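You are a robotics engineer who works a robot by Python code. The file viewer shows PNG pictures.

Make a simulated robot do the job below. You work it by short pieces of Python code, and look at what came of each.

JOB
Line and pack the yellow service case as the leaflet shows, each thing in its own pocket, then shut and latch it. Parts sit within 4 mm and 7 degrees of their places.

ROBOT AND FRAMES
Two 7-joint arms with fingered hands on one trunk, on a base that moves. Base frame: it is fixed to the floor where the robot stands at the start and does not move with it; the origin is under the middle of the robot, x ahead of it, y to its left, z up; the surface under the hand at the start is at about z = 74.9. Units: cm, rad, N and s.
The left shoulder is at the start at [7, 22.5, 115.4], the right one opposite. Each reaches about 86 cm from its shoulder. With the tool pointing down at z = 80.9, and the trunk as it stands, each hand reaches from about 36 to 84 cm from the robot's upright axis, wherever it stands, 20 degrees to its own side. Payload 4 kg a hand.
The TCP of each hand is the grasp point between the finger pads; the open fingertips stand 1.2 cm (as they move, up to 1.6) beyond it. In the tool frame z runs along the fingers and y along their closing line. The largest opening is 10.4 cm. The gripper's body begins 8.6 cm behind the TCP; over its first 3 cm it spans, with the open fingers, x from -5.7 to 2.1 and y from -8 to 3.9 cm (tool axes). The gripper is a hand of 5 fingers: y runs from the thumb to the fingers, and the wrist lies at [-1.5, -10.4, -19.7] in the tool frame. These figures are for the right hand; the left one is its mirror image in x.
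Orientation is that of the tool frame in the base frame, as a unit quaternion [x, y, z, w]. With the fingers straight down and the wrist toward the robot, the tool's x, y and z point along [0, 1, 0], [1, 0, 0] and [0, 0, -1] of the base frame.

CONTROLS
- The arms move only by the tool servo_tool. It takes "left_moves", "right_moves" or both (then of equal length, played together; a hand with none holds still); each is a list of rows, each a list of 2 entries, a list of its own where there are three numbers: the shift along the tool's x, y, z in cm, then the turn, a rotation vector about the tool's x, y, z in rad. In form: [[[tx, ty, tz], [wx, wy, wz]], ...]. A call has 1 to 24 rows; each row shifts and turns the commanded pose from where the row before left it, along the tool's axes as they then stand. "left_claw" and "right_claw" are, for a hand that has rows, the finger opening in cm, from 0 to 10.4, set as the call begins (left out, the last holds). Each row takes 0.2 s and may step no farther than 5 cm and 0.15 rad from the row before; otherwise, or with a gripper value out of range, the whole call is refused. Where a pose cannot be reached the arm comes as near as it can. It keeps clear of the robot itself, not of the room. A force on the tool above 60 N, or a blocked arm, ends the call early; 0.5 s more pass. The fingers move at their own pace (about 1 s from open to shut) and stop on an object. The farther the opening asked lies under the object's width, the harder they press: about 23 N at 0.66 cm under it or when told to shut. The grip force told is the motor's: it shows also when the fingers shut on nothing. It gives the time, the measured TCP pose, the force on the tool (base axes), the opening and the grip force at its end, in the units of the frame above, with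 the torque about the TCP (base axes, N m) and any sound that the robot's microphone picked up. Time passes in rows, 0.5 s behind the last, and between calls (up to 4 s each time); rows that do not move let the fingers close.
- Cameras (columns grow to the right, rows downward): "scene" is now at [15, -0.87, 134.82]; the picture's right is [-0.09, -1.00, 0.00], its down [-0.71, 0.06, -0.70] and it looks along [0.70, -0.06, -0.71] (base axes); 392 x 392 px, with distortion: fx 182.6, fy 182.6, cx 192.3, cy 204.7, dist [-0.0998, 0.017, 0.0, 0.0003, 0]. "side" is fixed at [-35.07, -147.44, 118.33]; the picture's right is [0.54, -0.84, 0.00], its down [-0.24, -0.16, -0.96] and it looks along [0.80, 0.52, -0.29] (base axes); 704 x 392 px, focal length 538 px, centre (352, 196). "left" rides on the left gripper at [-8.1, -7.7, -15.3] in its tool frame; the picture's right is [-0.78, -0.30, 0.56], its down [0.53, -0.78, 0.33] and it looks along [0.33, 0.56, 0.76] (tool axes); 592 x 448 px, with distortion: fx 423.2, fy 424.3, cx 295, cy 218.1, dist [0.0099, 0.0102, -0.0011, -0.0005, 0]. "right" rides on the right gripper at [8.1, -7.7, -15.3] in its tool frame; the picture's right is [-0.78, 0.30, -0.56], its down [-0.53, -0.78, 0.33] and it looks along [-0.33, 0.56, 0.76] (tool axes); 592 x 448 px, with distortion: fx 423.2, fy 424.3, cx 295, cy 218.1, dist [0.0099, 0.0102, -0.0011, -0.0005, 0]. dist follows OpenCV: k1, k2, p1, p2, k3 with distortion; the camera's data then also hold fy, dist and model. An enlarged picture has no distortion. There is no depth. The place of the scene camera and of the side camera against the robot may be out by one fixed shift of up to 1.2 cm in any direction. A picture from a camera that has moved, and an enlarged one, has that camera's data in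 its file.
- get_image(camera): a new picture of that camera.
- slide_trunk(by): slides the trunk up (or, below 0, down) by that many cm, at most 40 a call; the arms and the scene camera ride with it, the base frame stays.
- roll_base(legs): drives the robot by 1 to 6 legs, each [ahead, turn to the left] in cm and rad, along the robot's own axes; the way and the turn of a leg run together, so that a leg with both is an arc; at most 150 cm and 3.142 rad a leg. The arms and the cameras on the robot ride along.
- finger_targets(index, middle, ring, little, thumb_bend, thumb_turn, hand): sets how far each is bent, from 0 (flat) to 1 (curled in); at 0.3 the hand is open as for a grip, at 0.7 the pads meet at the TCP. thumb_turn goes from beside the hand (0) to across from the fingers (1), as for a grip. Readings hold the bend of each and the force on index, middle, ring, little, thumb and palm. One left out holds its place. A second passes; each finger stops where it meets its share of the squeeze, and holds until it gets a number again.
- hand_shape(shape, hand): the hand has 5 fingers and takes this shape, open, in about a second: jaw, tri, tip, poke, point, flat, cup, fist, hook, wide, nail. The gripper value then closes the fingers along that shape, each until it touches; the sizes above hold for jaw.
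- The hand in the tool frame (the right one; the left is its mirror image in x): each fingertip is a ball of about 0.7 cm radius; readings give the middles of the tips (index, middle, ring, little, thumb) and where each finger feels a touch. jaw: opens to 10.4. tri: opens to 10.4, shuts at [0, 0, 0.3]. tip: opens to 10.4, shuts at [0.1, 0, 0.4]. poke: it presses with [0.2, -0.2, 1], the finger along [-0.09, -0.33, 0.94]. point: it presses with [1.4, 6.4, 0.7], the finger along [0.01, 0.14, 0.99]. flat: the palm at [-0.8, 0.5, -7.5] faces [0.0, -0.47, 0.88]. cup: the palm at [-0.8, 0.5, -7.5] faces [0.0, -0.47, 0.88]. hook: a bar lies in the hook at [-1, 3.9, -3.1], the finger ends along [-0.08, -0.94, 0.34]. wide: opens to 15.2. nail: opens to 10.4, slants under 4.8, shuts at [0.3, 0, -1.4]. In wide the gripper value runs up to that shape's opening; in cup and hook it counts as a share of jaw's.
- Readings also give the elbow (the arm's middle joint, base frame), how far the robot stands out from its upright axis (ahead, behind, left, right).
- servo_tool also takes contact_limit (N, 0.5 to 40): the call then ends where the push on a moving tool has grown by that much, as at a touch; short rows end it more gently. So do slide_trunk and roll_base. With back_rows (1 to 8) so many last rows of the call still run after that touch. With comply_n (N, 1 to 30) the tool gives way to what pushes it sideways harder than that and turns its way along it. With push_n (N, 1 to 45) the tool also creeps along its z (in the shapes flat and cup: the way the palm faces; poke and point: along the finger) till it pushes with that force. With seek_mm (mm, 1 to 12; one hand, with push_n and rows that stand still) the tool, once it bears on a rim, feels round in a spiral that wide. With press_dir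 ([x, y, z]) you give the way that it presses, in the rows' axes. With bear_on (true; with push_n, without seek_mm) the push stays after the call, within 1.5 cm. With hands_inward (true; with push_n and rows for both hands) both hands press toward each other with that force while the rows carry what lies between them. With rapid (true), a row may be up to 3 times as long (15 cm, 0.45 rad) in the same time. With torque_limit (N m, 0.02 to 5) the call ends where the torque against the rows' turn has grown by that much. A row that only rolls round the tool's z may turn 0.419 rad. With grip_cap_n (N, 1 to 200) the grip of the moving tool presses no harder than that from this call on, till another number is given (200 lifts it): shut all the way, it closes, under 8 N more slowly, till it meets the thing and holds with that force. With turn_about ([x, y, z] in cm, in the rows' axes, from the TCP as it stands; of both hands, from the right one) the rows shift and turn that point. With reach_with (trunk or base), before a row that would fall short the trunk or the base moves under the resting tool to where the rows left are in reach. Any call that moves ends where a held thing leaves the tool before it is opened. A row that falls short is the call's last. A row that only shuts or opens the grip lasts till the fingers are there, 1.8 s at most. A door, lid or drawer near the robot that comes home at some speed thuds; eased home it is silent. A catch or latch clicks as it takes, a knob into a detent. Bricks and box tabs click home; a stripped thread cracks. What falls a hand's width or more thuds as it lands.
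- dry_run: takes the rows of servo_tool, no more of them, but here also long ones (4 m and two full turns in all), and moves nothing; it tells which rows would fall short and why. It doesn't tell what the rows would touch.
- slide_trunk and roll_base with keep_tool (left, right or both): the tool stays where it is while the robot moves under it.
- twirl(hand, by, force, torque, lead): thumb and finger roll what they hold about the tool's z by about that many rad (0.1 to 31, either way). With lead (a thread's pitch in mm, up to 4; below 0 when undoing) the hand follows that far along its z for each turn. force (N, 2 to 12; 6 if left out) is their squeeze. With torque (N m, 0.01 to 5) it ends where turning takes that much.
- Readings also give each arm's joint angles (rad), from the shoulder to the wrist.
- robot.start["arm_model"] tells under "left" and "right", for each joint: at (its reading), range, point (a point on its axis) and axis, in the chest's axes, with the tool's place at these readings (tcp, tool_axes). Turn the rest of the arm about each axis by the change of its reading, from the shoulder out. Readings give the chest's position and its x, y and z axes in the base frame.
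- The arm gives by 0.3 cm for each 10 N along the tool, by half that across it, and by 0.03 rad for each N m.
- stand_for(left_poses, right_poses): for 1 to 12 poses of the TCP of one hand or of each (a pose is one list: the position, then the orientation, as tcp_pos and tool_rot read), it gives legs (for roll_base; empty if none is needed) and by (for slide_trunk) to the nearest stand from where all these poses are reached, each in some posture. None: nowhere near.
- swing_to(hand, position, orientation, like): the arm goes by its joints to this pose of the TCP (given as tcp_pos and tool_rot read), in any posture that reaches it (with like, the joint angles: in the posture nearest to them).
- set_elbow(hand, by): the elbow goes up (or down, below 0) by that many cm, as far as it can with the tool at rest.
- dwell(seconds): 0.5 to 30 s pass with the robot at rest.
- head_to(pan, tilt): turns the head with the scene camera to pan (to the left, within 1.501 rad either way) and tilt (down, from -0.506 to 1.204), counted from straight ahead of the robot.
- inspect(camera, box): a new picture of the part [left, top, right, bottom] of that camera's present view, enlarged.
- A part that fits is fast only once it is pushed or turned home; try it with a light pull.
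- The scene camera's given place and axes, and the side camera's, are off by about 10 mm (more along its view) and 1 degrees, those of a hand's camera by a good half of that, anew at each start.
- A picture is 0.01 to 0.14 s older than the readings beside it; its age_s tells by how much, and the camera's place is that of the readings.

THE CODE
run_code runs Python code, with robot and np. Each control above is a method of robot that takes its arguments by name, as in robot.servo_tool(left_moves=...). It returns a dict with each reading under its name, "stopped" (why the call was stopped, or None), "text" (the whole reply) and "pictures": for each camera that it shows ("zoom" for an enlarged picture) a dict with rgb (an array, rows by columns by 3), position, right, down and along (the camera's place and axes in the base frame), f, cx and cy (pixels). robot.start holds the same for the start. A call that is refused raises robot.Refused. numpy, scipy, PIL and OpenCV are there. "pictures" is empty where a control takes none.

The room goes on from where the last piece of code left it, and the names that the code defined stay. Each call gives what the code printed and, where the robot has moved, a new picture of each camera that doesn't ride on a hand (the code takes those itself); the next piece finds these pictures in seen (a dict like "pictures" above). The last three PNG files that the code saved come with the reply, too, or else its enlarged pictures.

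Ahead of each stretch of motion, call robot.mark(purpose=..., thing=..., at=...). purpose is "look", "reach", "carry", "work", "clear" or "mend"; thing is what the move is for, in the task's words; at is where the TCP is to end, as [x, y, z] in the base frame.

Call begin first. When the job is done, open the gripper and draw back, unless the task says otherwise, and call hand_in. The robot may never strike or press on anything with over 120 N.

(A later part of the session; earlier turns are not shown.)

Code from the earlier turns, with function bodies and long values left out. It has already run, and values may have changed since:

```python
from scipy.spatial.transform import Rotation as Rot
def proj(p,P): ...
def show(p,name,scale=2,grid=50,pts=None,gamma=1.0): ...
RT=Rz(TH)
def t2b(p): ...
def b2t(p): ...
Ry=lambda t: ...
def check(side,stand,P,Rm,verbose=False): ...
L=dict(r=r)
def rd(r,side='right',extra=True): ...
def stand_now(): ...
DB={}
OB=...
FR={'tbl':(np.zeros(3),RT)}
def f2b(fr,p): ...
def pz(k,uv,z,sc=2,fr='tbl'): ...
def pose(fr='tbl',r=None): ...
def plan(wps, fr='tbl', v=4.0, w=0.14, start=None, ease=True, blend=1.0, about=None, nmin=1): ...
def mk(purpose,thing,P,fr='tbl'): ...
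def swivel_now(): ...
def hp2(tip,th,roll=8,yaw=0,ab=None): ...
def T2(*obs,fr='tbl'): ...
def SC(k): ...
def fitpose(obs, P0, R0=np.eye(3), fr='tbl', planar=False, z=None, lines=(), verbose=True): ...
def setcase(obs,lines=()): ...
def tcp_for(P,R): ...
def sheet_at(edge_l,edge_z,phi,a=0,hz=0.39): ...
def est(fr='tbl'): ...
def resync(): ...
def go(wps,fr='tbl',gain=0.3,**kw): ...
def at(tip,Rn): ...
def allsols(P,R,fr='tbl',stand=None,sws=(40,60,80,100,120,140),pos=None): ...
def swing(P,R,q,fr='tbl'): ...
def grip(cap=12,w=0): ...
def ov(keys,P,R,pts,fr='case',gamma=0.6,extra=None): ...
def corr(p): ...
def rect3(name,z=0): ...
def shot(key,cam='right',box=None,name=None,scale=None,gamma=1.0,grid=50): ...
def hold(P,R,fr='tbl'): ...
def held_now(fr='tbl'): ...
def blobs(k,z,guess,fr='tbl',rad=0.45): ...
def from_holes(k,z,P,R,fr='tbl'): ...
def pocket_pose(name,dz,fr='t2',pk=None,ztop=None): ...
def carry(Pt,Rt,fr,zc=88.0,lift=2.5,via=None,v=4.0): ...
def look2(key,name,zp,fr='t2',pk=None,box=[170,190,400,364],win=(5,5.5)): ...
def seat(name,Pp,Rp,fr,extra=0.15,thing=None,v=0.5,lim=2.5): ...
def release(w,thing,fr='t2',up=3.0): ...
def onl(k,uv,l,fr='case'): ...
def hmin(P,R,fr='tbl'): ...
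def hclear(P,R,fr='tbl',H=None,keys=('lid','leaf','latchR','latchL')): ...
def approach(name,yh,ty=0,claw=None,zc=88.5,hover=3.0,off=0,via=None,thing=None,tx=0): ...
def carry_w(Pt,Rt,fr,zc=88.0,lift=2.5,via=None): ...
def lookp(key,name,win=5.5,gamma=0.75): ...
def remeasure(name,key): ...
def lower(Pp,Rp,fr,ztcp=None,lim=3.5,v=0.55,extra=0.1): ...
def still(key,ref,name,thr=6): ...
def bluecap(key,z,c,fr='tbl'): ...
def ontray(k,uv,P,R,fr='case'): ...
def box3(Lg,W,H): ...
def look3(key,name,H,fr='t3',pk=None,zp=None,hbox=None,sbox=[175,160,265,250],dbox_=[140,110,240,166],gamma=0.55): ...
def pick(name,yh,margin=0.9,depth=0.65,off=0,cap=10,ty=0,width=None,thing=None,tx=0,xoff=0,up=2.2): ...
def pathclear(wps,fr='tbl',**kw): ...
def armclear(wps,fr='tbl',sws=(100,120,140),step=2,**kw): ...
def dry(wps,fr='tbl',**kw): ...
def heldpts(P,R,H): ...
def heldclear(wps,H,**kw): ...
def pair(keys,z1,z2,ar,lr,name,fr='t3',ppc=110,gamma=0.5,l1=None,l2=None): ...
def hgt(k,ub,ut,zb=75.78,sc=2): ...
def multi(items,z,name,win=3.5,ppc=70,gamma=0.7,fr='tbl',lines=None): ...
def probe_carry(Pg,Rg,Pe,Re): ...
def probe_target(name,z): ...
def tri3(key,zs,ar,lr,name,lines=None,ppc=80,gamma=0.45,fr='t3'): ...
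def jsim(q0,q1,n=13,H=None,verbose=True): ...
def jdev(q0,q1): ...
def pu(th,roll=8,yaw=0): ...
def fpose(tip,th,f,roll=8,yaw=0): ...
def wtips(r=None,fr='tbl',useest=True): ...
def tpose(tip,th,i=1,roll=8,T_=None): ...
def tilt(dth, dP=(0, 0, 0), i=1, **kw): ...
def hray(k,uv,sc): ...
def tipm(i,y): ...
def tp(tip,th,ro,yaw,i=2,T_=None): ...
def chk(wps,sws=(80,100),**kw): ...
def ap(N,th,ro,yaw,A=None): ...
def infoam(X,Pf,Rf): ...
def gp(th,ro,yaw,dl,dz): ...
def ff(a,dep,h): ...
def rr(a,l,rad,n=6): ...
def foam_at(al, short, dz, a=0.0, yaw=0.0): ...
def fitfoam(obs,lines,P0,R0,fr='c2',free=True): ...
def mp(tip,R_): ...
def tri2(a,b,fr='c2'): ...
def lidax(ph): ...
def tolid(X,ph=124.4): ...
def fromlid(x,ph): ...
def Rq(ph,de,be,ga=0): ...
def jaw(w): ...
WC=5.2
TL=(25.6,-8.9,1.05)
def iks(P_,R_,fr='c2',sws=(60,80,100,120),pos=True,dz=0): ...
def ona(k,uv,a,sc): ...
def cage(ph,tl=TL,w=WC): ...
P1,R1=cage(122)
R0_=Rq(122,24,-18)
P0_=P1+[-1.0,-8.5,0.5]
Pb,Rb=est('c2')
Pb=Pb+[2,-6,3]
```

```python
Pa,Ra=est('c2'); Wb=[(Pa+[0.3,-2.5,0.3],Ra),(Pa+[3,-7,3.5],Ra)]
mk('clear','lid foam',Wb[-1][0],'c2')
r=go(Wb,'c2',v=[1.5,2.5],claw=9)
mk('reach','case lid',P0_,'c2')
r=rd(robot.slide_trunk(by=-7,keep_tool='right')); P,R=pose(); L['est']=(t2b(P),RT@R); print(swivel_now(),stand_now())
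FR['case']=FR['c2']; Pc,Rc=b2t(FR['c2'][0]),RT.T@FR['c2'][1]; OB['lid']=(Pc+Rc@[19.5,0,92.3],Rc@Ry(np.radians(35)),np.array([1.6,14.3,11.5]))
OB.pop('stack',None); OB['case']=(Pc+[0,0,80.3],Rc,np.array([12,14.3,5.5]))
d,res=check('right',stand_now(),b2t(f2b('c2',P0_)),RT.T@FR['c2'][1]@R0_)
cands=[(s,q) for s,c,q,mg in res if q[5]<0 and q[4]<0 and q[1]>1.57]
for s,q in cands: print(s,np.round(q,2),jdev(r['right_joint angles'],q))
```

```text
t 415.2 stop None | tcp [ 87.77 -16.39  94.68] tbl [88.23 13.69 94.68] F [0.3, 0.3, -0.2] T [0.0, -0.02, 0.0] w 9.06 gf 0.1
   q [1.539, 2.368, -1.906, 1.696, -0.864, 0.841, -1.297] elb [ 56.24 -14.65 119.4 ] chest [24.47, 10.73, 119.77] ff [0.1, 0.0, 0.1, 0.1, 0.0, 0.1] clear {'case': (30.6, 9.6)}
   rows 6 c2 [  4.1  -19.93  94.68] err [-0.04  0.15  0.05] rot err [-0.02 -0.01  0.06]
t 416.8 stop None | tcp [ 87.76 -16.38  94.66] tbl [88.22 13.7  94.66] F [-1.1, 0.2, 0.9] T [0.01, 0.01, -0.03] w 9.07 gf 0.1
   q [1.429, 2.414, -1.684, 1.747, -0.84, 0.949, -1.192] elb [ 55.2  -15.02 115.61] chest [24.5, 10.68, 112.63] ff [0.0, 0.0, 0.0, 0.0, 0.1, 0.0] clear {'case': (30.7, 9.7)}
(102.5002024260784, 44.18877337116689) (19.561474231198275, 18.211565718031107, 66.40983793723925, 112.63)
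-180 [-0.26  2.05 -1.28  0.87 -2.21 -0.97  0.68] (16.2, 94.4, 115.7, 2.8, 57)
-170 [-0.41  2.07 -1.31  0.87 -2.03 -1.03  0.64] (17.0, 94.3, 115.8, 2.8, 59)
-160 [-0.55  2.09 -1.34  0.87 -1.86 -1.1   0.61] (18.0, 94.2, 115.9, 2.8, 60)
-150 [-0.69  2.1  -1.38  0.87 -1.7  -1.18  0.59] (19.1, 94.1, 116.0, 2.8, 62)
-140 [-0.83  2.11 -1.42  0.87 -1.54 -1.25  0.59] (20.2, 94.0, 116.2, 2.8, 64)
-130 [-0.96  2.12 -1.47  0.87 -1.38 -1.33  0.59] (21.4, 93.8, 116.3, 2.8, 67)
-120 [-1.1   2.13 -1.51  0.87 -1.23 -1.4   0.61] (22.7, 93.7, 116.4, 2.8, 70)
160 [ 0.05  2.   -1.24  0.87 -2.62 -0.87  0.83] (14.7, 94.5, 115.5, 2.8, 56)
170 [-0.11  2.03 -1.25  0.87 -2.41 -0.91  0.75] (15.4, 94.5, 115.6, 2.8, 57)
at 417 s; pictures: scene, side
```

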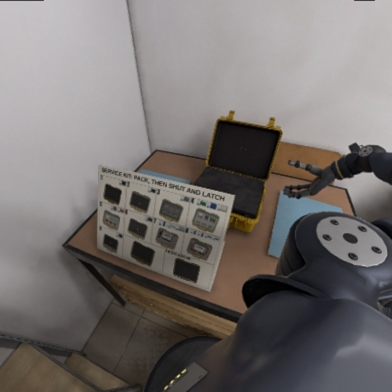

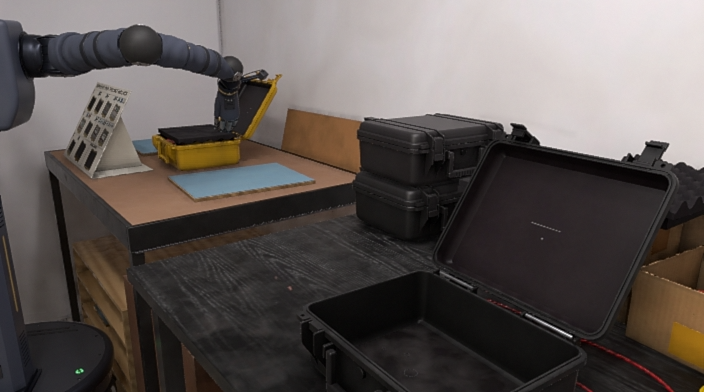

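```python
HK=np.array([[0.6,5.3,0.3,1],[-4.3,5.2,-1.7,1],[-2,5.3,0.2,1],[0,-5.3,0.2,1],[0,-6,-4,1.3],[-1.8,-2,-10,4.5],[0.5,5.5,-4.6,1],[-4,5.5,-5,1],[0.8,3,-8.6,1.3],[-4.3,3,-8.6,1.3],[8.1,-7.7,-15.3,3],[-1.5,-6.5,-14.5,4.2]])
def swingchk(q0,q1):
    for P_,R_,hc,ac in jsim(q0,q1,H=HK,verbose=False):
        X=P_+HK[:,:3]@R_.T; print(np.round(P_,1),'amax %.1f zmin %.1f'%((X[:,0]+HK[:,3]).max(),(X[:,2]-HK[:,3]).min()),hc,round(ac,1))
q1=dict(cands)[160]; swingchk(r['right_joint angles'],q1)
```

```text
[88.2 13.6 94.8] amax 96.2 zmin 88.5 {'lid': 10.1, 'leaf': 26.6, 'latchR': 21.3, 'latchL': 32.2, 'case': 6.3, 'table': 13.5} 19.9
[94.2  9.1 94.5] amax 98.2 zmin 88.2 {'lid': 11.2, 'leaf': 31.5, 'latchR': 17.9, 'latchL': 31.9, 'case': 10.4, 'table': 13.2} 19.9
[99.6  4.9 96. ] amax 101.6 zmin 89.6 {'lid': 11.9, 'leaf': 35.8, 'latchR': 16.6, 'latchL': 32.9, 'case': 15.2, 'table': 14.6} 19.9
[104.3   1.7  98.8] amax 106.6 zmin 92.0 {'lid': 13.3, 'leaf': 38.5, 'latchR': 17.1, 'latchL': 34.4, 'case': 19.6, 'table': 17.0} 19.9
[108.2  -0.1 102.4] amax 111.0 zmin 95.2 {'lid': 14.4, 'leaf': 40.7, 'latchR': 18.1, 'latchL': 35.6, 'case': 23.9, 'table': 20.2} 19.9
[111.3  -0.2 106.1] amax 114.6 zmin 98.7 {'lid': 15.5, 'leaf': 42.5, 'latchR': 18.2, 'latchL': 35.5, 'case': 27.2, 'table': 23.7} 19.9
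[113.5   1.1 109.3] amax 117.4 zmin 101.7 {'lid': 16.0, 'leaf': 43.7, 'latchR': 17.6, 'latchL': 34.5, 'case': 28.5, 'table': 26.7} 19.9
[114.9   3.4 111.4] amax 119.3 zmin 103.8 {'lid': 15.7, 'leaf': 44.5, 'latchR': 16.4, 'latchL': 32.8, 'case': 29.0, 'table': 28.8} 19.9
[115.5   6.4 112.1] amax 120.4 zmin 104.5 {'lid': 14.2, 'leaf': 44.8, 'latchR': 14.5, 'latchL': 30.4, 'case': 28.7, 'table': 29.5} 19.9
[115.4   9.4 111.4] amax 120.5 zmin 103.9 {'lid': 11.3, 'leaf': 44.8, 'latchR': 12.2, 'latchL': 27.8, 'case': 27.7, 'table': 28.9} 19.7
[114.7  12.  109.4] amax 119.8 zmin 101.9 {'lid': 8.1, 'leaf': 44.5, 'latchR': 9.5, 'latchL': 25.3, 'case': 25.8, 'table': 26.9} 19.5
[113.3  13.6 106.4] amax 118.2 zmin 99.0 {'lid': 5.5, 'leaf': 44.1, 'latchR': 7.1, 'latchL': 23.5, 'case': 22.1, 'table': 24.0} 19.2
[111.5  14.  102.7] amax 115.8 zmin 95.6 {'lid': 3.6, 'leaf': 43.8, 'latchR': 5.8, 'latchL': 22.7, 'case': 18.2, 'table': 20.6} 18.9
at 417 s; pictures: none, as the robot has not moved
```

```python
Ps=np.array([105.0,12.0,104.0]); Rs=RT.T@FR['c2'][1]@R0_
d,res=check('right',stand_now(),Ps,Rs); cands=[(s,q) for s,c,q,mg in res if q[5]<0 and q[4]<0 and q[1]>1.57 and s>0]
for s,q in cands: print(s,np.round(q,2),jdev(r['right_joint angles'],q))
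q1=dict(cands)[160]; swingchk(r['right_joint angles'],q1)
mk('reach','case lid',P1,'c2')
r=swing(Ps,Rs,q1); print(swivel_now(),pose('c2'))
```

```text
150 [ 0.4   2.21 -1.42  1.25 -2.77 -0.72  0.8 ] (12.1, 94.1, 109.9, 6.2, 47)
160 [ 0.24  2.22 -1.43  1.25 -2.53 -0.77  0.66] (12.6, 94.0, 109.8, 6.2, 47)
170 [ 0.08  2.24 -1.45  1.25 -2.31 -0.84  0.55] (13.2, 94.0, 109.8, 6.2, 47)
[88.2 13.6 94.8] amax 96.2 zmin 88.5 {'lid': 10.1, 'leaf': 26.6, 'latchR': 21.3, 'latchL': 32.2, 'case': 6.3, 'table': 13.5} 19.9
[92.8  9.5 94. ] amax 97.4 zmin 87.7 {'lid': 11.1, 'leaf': 30.6, 'latchR': 18.8, 'latchL': 32.2, 'case': 9.9, 'table': 12.7} 19.9
[97.1  5.6 94.8] amax 99.0 zmin 88.4 {'lid': 12.1, 'leaf': 34.2, 'latchR': 17.8, 'latchL': 33.3, 'case': 14.0, 'table': 13.4} 19.9
[100.8   2.4  96.7] amax 103.0 zmin 90.1 {'lid': 13.4, 'leaf': 36.5, 'latchR': 17.9, 'latchL': 34.6, 'case': 17.8, 'table': 15.1} 19.9
[103.9   0.3  99.4] amax 106.5 zmin 92.4 {'lid': 14.6, 'leaf': 38.4, 'latchR': 18.4, 'latchL': 35.7, 'case': 21.1, 'table': 17.4} 19.9
[106.5  -0.5 102.5] amax 109.5 zmin 95.2 {'lid': 15.1, 'leaf': 39.8, 'latchR': 18.9, 'latchL': 36.2, 'case': 23.9, 'table': 20.2} 19.9
[108.3  -0.  105.4] amax 111.8 zmin 97.9 {'lid': 15.2, 'leaf': 40.8, 'latchR': 18.6, 'latchL': 35.8, 'case': 25.9, 'table': 22.9} 19.9
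[109.4   1.5 107.6] amax 113.5 zmin 100.1 {'lid': 14.8, 'leaf': 41.5, 'latchR': 17.7, 'latchL': 34.6, 'case': 26.7, 'table': 25.1} 19.9
[109.8   3.8 108.9] amax 114.3 zmin 101.4 {'lid': 13.9, 'leaf': 41.7, 'latchR': 16.3, 'latchL': 32.8, 'case': 26.4, 'table': 26.4} 19.9
[109.6   6.4 109.2] amax 114.3 zmin 101.7 {'lid': 12.6, 'leaf': 41.6, 'latchR': 14.8, 'latchL': 30.9, 'case': 25.0, 'table': 26.7} 19.9
[108.6   8.9 108.3] amax 113.5 zmin 100.8 {'lid': 9.7, 'leaf': 41.3, 'latchR': 13.3, 'latchL': 29.0, 'case': 22.6, 'table': 25.8} 19.9
[107.1  10.9 106.5] amax 111.8 zmin 99.1 {'lid': 7.6, 'leaf': 40.8, 'latchR': 11.5, 'latchL': 27.4, 'case': 19.5, 'table': 24.1} 19.9
[105.  12. 104.] amax 109.3 zmin 97.0 {'lid': 6.7, 'leaf': 39.7, 'latchR': 10.7, 'latchL': 26.4, 'case': 16.3, 'table': 22.0} 19.9
t 421.3 stop None | tcp [103.01 -23.57 104.1 ] tbl [104.99  11.98 104.1 ] F [0.4, -0.2, -0.5] T [0.01, 0.01, -0.03] w 9.07 gf 0.0
   q [0.195, 2.227, -1.438, 1.246, -2.468, -0.794, 0.628] elb [ 66.56   1.54 130.77] chest [24.51, 10.68, 112.63] ff [0.0, 0.1, 0.1, 0.1, 0.1, 0.0] clear {'lid': (26.1, 6.3)}
(162.79400261338714, 54.32559842271958) (array([ 20.93, -20.62, 104.1 ]), array([[ 0.83,  0.53,  0.17],
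       [ 0.  , -0.31,  0.95],
       [ 0.56, -0.79, -0.25]]))
at 421 s; pictures: scene, side
```

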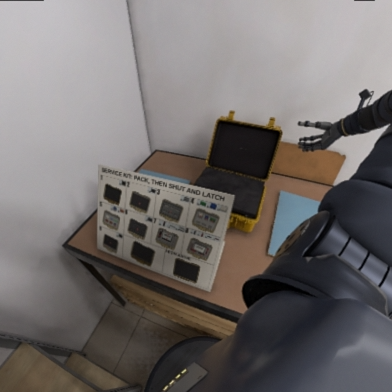

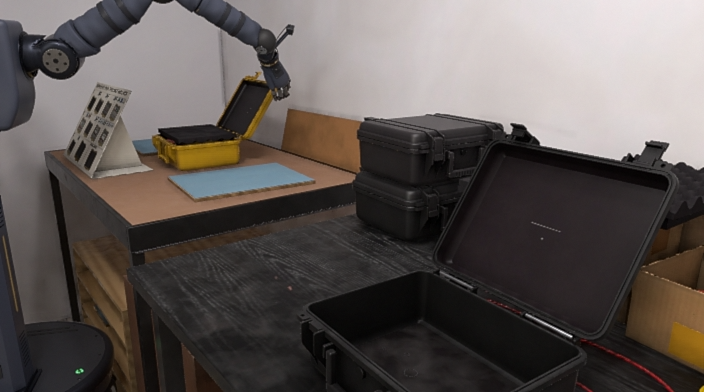

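```python
poses=[est('c2'),(P0_,R0_),(P1,R1)]+[cage(ph) for ph in list(range(116,-1,-6))+[-2]]
rows=[[(a[1].T@(b[0]-a[0])).tolist(),Rot.from_matrix(a[1].T@b[1]).as_rotvec().tolist()] for a,b in zip(poses[:-1],poses[1:])]
print(len(rows),robot.dry_run(right_moves=rows[:24])['text'][:900])
p=shot('w10','right',None); q=corr(p)
pts=[proj(q,f2b('c2',fromlid(x,124.4)))[0] for x in [(27.45,-9.95,2.68),(26.49,-9.89,1.32),(23.26,-11.85,-0.09),(24.1,-10.44,0),(27.47,7.65,2.68),(23.3,11.75,-0.08)]]
show(p,'a1.png',2,pts=pts,gamma=0.7)
Wi=[(P0_,R0_),(P1,R1)]; rows,ps=plan(Wi,'c2',start=est('c2'),v=[2.2,1.8],w=0.06,blend=1.0)
for P_,R_ in ps: print(np.round([tolid(x) for x in P_+jaw(9)[[0,3,4]]@R_.T],1).tolist())
```

```text
23 every row is in reach
right fingertips at the last pose, as now bent (base frame): [[79.8, 4.6, 90.0], [81.2, 4.0, 89.3], [82.6, 3.1, 88.8], [83.5, 1.2, 88.9], [74.4, 0.1, 82.2]]
[[20.9, -21.9, 1.0], [16.6, -23.8, -1.5], [24.0, -18.7, -8.6]]
[[21.3, -21.5, 1.9], [17.0, -23.5, -0.5], [24.4, -18.3, -7.6]]
[[22.0, -20.7, 3.8], [17.8, -22.7, 1.3], [25.1, -17.6, -5.7]]
[[22.8, -19.9, 5.6], [18.5, -21.9, 3.2], [25.8, -16.8, -3.9]]
[[23.2, -18.6, 6.8], [18.9, -20.6, 4.5], [26.3, -15.6, -2.8]]
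[[23.5, -16.9, 7.4], [19.1, -18.9, 5.1], [26.3, -14.2, -2.4]]
[[23.6, -14.9, 7.7], [19.2, -17.0, 5.6], [26.3, -12.6, -2.2]]
[[23.7, -13.0, 8.0], [19.2, -15.0, 6.0], [26.2, -11.0, -2.1]]
[[23.9, -11.0, 8.2], [19.3, -13.1, 6.5], [26.2, -9.4, -1.9]]
[[23.9, -10.0, 8.4], [19.3, -12.1, 6.7], [26.1, -8.6, -1.8]]
at 421 s; pictures: scene, side, a1.png
```

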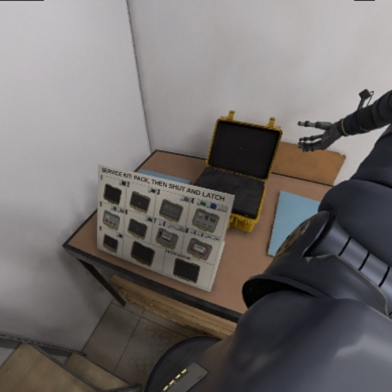

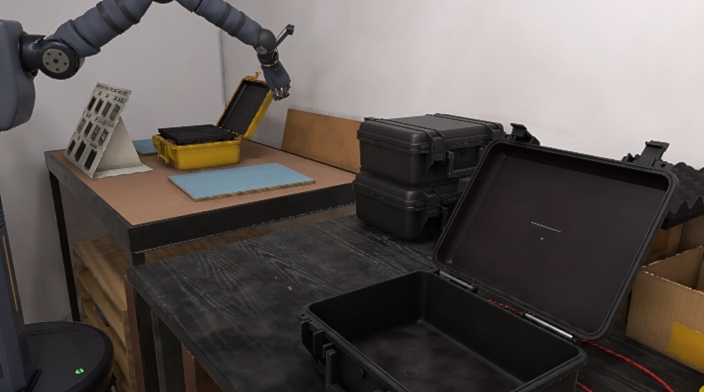

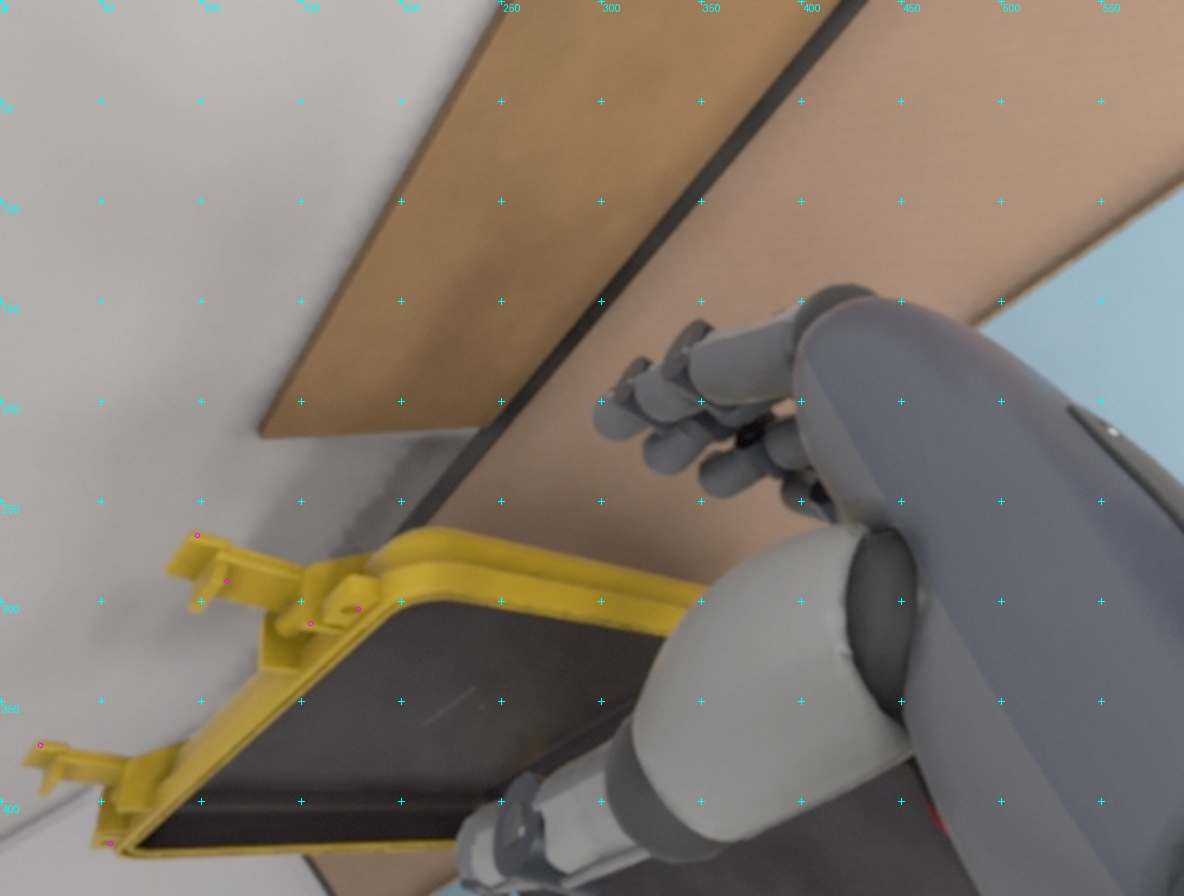

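```python
TL=(25.72,-8.8,1.0); WC=5.0
def cage(ph,tl=None,w=None):
    tl=TL if tl is None else tl; w=WC if w is None else w
    de=np.interp(ph,[0,60,95,122],[28,32,32,22]); be=np.interp(ph,[0,60,120],[36,14,-8]); R_=Rq(ph,de,be)
    return fromlid(tl,ph)-R_@jaw(w)[4],R_
for ph in (122,110,95,80,60,30,0):
    P_,R_=cage(ph); print(ph,np.round([tolid(x,ph) for x in (P_+jaw(WC)@R_.T)[2:4]],1).tolist())
P1,R1=cage(122); Wi=[(P0_,R0_),(P1,R1)]
mk('reach','case lid',P1,'c2')
r=go(Wi,'c2',v=[2.2,1.8],w=0.06,blend=1.0)
shot('w11','right',None,'a1.png',gamma=0.7)
phs=np.arange(119,64,-3.); Wa=[cage(ph) for ph in phs]; vs=np.interp(phs,[65,72,88,98,112,119],[1.6,1.1,1.1,1.9,1.6,1.0])
if not r['stopped'] and np.linalg.norm(r['right_contact_force'])<2.5:
    mk('work','case lid',Wa[-1][0],'c2')
    r=go(Wa,'c2',claw=WC,pre=1,v=vs,w=0.12,blend=0.3,about=jaw(WC)[4],grip_cap_n=30); print(r['right_fingertips'],swivel_now())
shot('w12','right',None,'a2.png',gamma=0.7); shot('w12d','side',[135,60,305,165],'a3.png',gamma=0.7);
```

```text
122 [[20.8, -10.0, 6.0], [19.4, -11.2, 5.4]]
110 [[20.4, -9.6, 5.7], [19.0, -10.8, 5.0]]
95 [[20.0, -9.0, 5.2], [18.6, -10.2, 4.5]]
80 [[20.0, -8.3, 5.2], [18.5, -9.5, 4.5]]
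60 [[20.0, -7.5, 5.1], [18.5, -8.7, 4.6]]
30 [[20.4, -6.3, 4.9], [18.7, -7.3, 4.7]]
0 [[20.8, -5.2, 4.6], [19.0, -6.1, 4.6]]
t 423.6 stop None | tcp [114.06 -16.11 102.28] tbl [112.94  22.69 102.28] F [0.0, -0.1, 0.4] T [0.01, -0.01, -0.02] w 9.07 gf 0.0
   q [-0.298, 1.922, -0.88, 0.763, -2.44, -0.901, 0.749] elb [ 73.62   6.85 121.85] chest [24.43, 10.58, 112.71] ff [0.0, 0.0, 0.0, 0.0, 0.0, 0.0] clear {'lid': (13.9, -1.0), 'latchR': (16.9, -0.4)}
   rows 9 c2 [ 28.21  -9.45 102.28] err [0.14 0.1  0.1 ] rot err [-0.09 -0.07 -0.12]
t 429.3 stop None | tcp [ 93.05  -5.96 106.69] tbl [ 89.75  25.29 106.69] F [-0.6, 0.3, 0.2] T [-0.03, 0.0, -0.01] w 5.02 gf 0.0
   q [0.99, 2.272, -1.649, 1.868, -2.03, -0.67, -0.899] elb [ 60.57 -10.28 123.09] chest [24.52, 10.68, 112.4] ff [0.1, 0.0, 0.0, 0.0, 0.3, 0.0] clear {}
   right_touch [None, None, None, None, [0.26, -2.77, 0.19]]
   rows 22 c2 [  4.9   -8.27 106.69] err [-0.05  0.14 -0.13] rot err [-0.12  0.   -0.26]
[[0.59, 3.21, 0.49], [-1.07, 3.24, 0.42], [-2.82, 3.35, -0.03], [-4.31, 3.58, -1.17], [0.02, -3.41, 0.3]] (125.84554655959127, 41.30676535871391)
at 429 s; pictures: scene, side, a1.png, a2.png, a3.png
```

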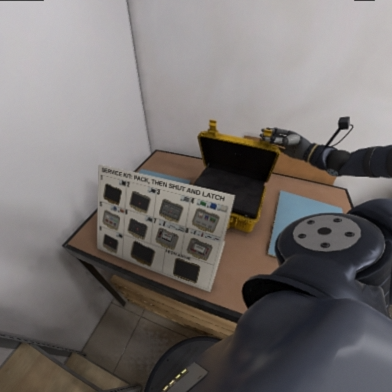

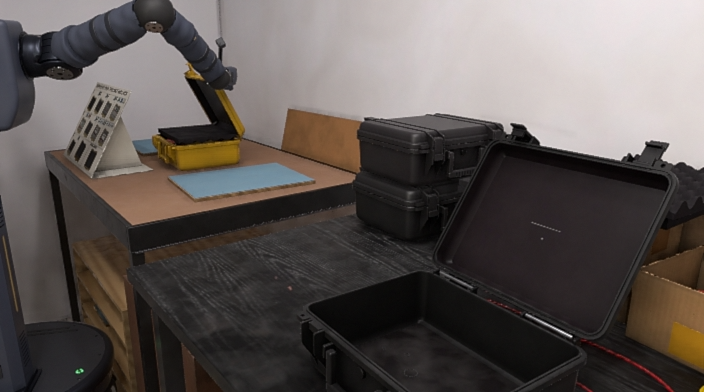

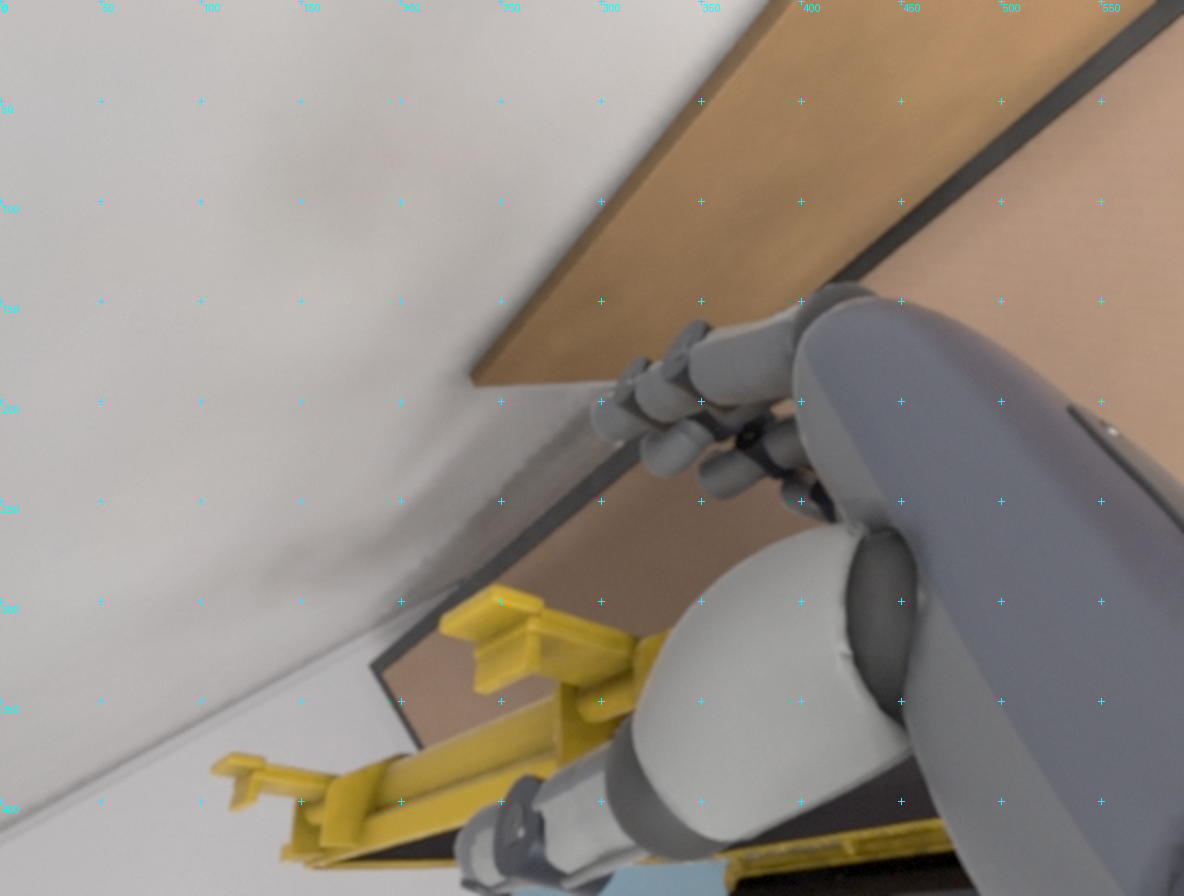

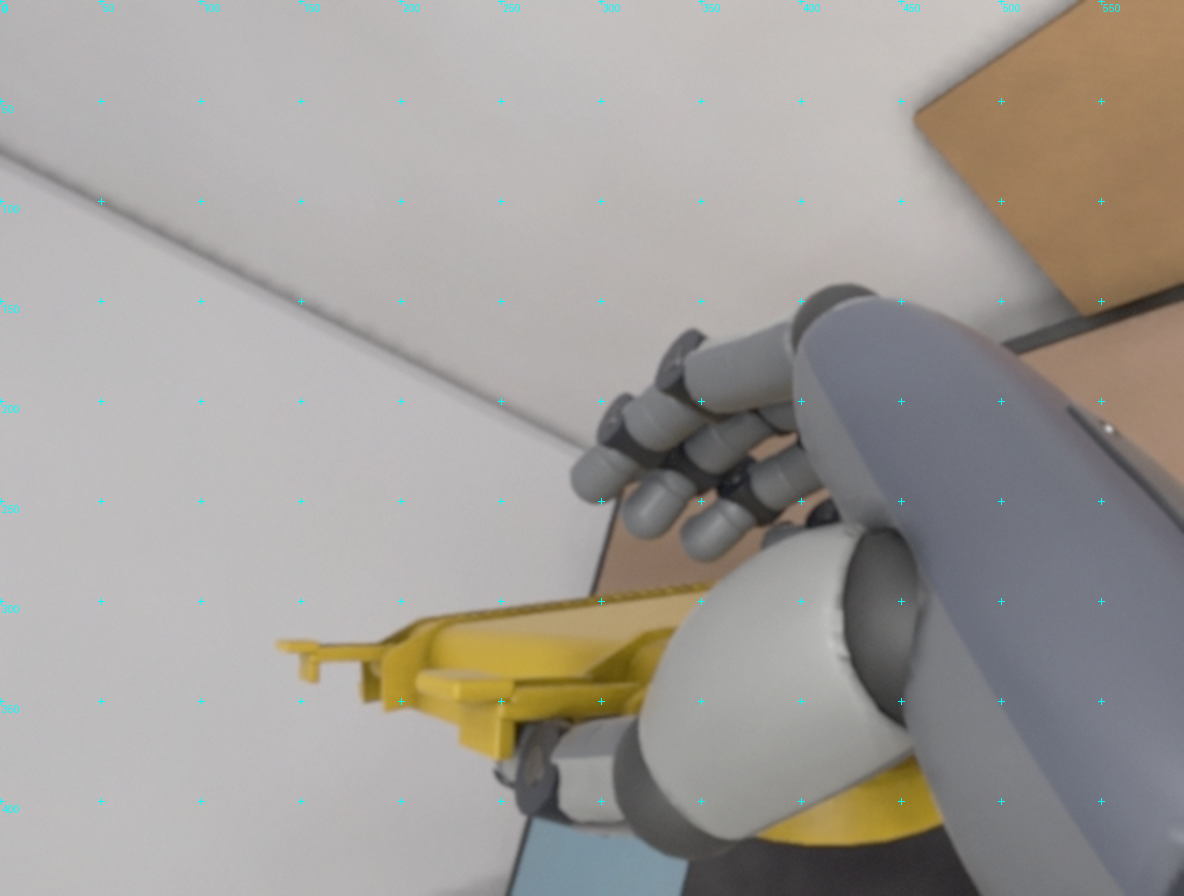

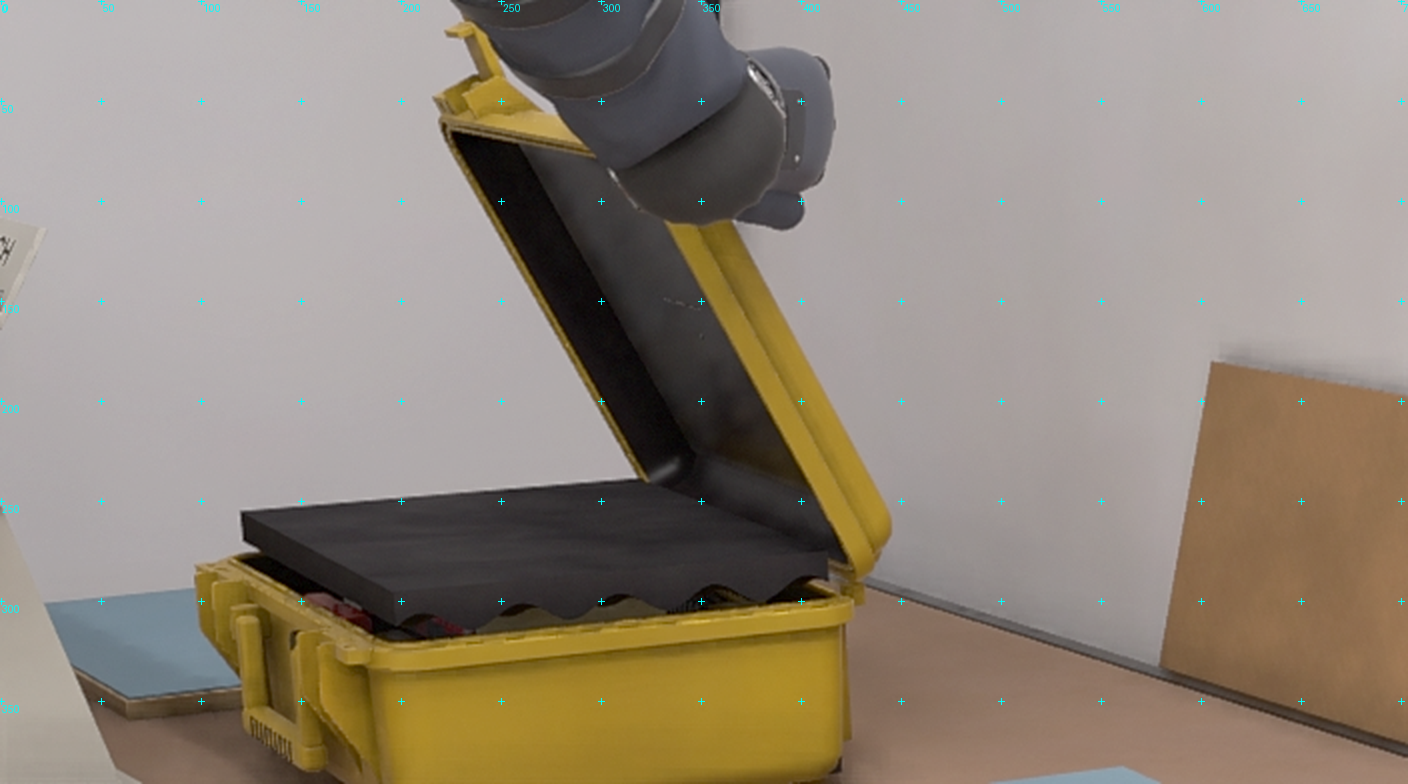

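```python
phs=np.arange(61,9,-3.); Wa=[cage(ph) for ph in phs]; vs=np.interp(phs,[10,22,55,61],[1.2,2.0,2.0,1.6])
kw=dict(v=vs,w=0.12,blend=0.3,about=jaw(WC)[4])
if dry(Wa,'c2',**kw):
    mk('work','case lid',cage(0)[0],'c2')
    r=go(Wa,'c2',**kw); print(r['right_fingertips'],swivel_now())
shot('w13','right',None,'a2.png',gamma=0.7); shot('w13d','side',[135,100,255,167],'a3.png',gamma=0.7); shot('w13s','scene',None,'a1.png',gamma=0.7);
```

```text
15 every row is in reach

t 432.9 stop None | tcp [78.22  1.4  91.12] tbl [73.31 27.3  91.12] F [-0.8, 0.6, 0.2] T [0.03, -0.02, -0.03] w 4.97 gf 0.0
   q [1.417, 2.19, -2.283, 1.946, -2.419, -0.958, -2.077] elb [ 61.59 -11.84 114.26] chest [24.52, 10.79, 112.85] ff [0.0, 0.1, 0.1, 0.0, 1.2, 0.0] clear {'case': (12.9, 2.5)}
   right_touch [None, None, None, None, [0.31, -3.17, -1.17]]
   rows 15 c2 [-11.62  -7.26  91.12] err [ 0.04  0.06 -0.07] rot err [-0.06  0.15  0.19]
[[0.59, 3.21, 0.49], [-1.07, 3.24, 0.42], [-2.82, 3.35, -0.03], [-4.31, 3.58, -1.17], [0.07, -3.3, 0.34]] (127.60024088635879, 39.36551788415007)
at 433 s; pictures: scene, side, a2.png, a3.png, a1.png
```

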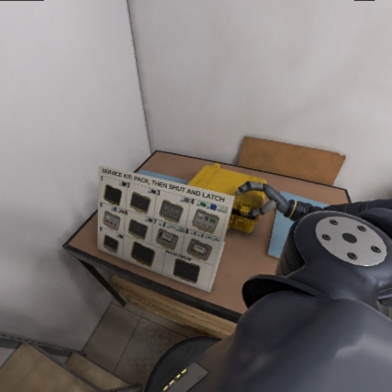

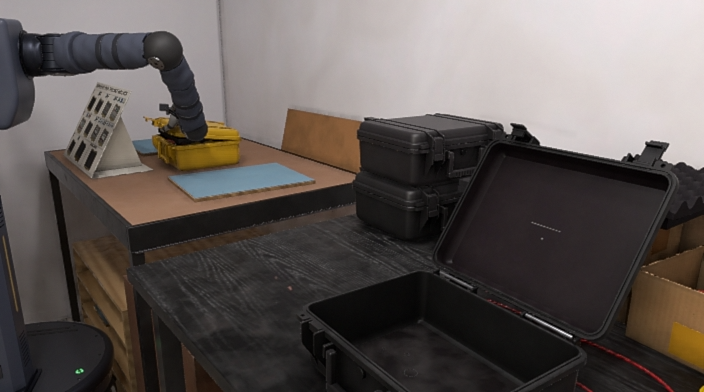

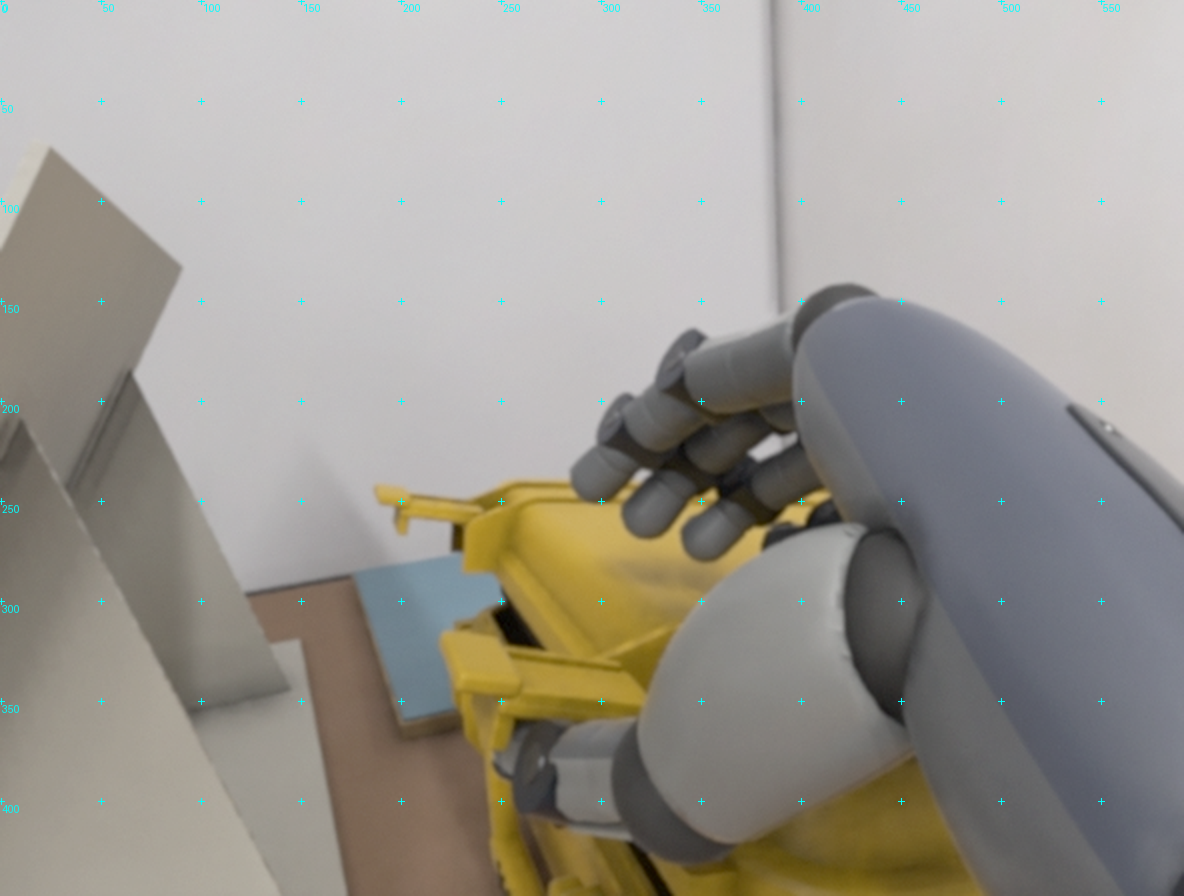

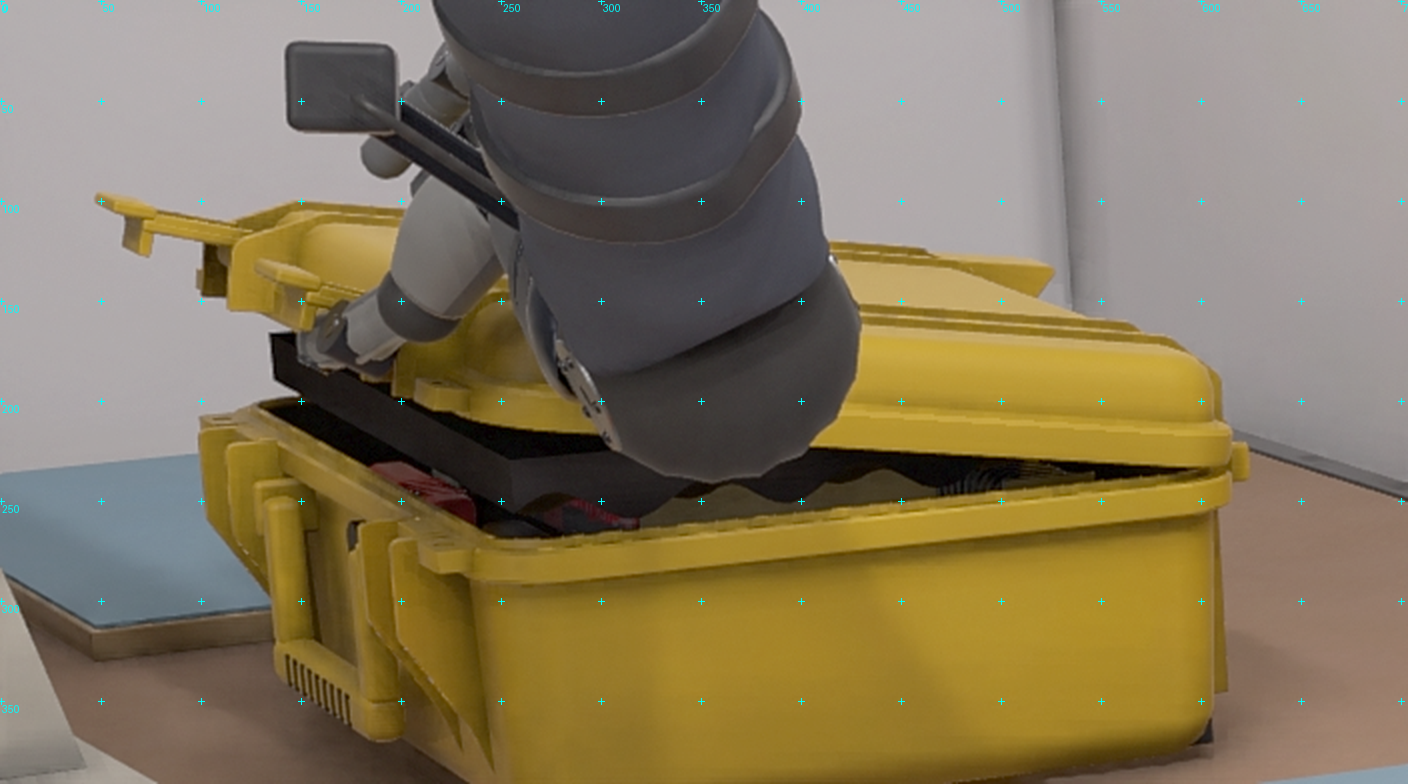

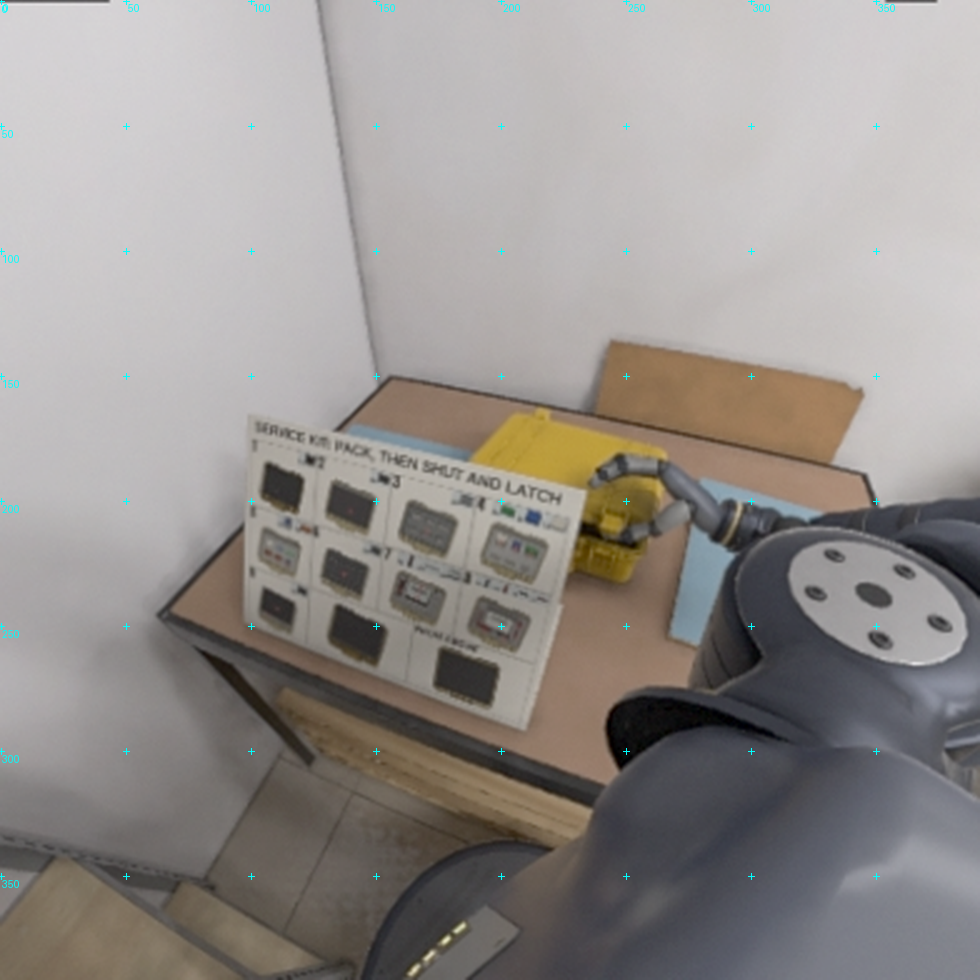

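```python
phs=np.array([8,6,4,2,0,-0.9]); Wa=[cage(ph) for ph in phs]; vs=[0.7,0.6,0.45,0.35,0.3,0.3]
kw=dict(v=vs,w=0.12,blend=0.3,about=jaw(WC)[4])
if dry(Wa,'c2',**kw):
    mk('work','case lid',Wa[-1][0],'c2')
    r=go(Wa,'c2',contact_limit=6,**kw); print(r['right_fingertips'],swivel_now()); print([l_ for l_ in r['text'].split('\n') if 'sound' in l_ or 'hear' in l_ or 'thud' in l_])
shot('w14','right',None,'a2.png',gamma=0.7); shot('w14d','side',[135,110,255,177],'a3.png',gamma=0.7); shot('w14s','scene',[190,150,290,250],'a1.png',gamma=0.7);
```

```text
13 every row is in reach

t 435.9 stop None | tcp [77.1   2.09 86.53] tbl [72.03 27.58 86.53] F [-0.3, 0.1, -0.4] T [0.0, -0.01, -0.02] w 4.97 gf 0.1
   q [1.365, 2.084, -2.368, 1.92, -2.347, -1.011, -2.407] elb [ 63.98  -9.59 113.93] chest [24.39, 10.68, 112.45] ff [0.0, 0.1, 0.2, 0.0, 0.0, 0.1] clear {'table': (10.3, 8.6), 'case': (11.9, -0.6)}
   rows 13 c2 [-12.92  -7.06  86.53] err [-0.14  0.08 -0.03] rot err [ 0.08  0.3  -0.3 ]
[[0.59, 3.21, 0.49], [-1.07, 3.24, 0.42], [-2.82, 3.35, -0.03], [-4.31, 3.58, -1.17], [0.07, -3.3, 0.34]] (136.17888975006358, 40.01931065138294)
[]
at 436 s; pictures: scene, side, a2.png, a3.png, a1.png
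```

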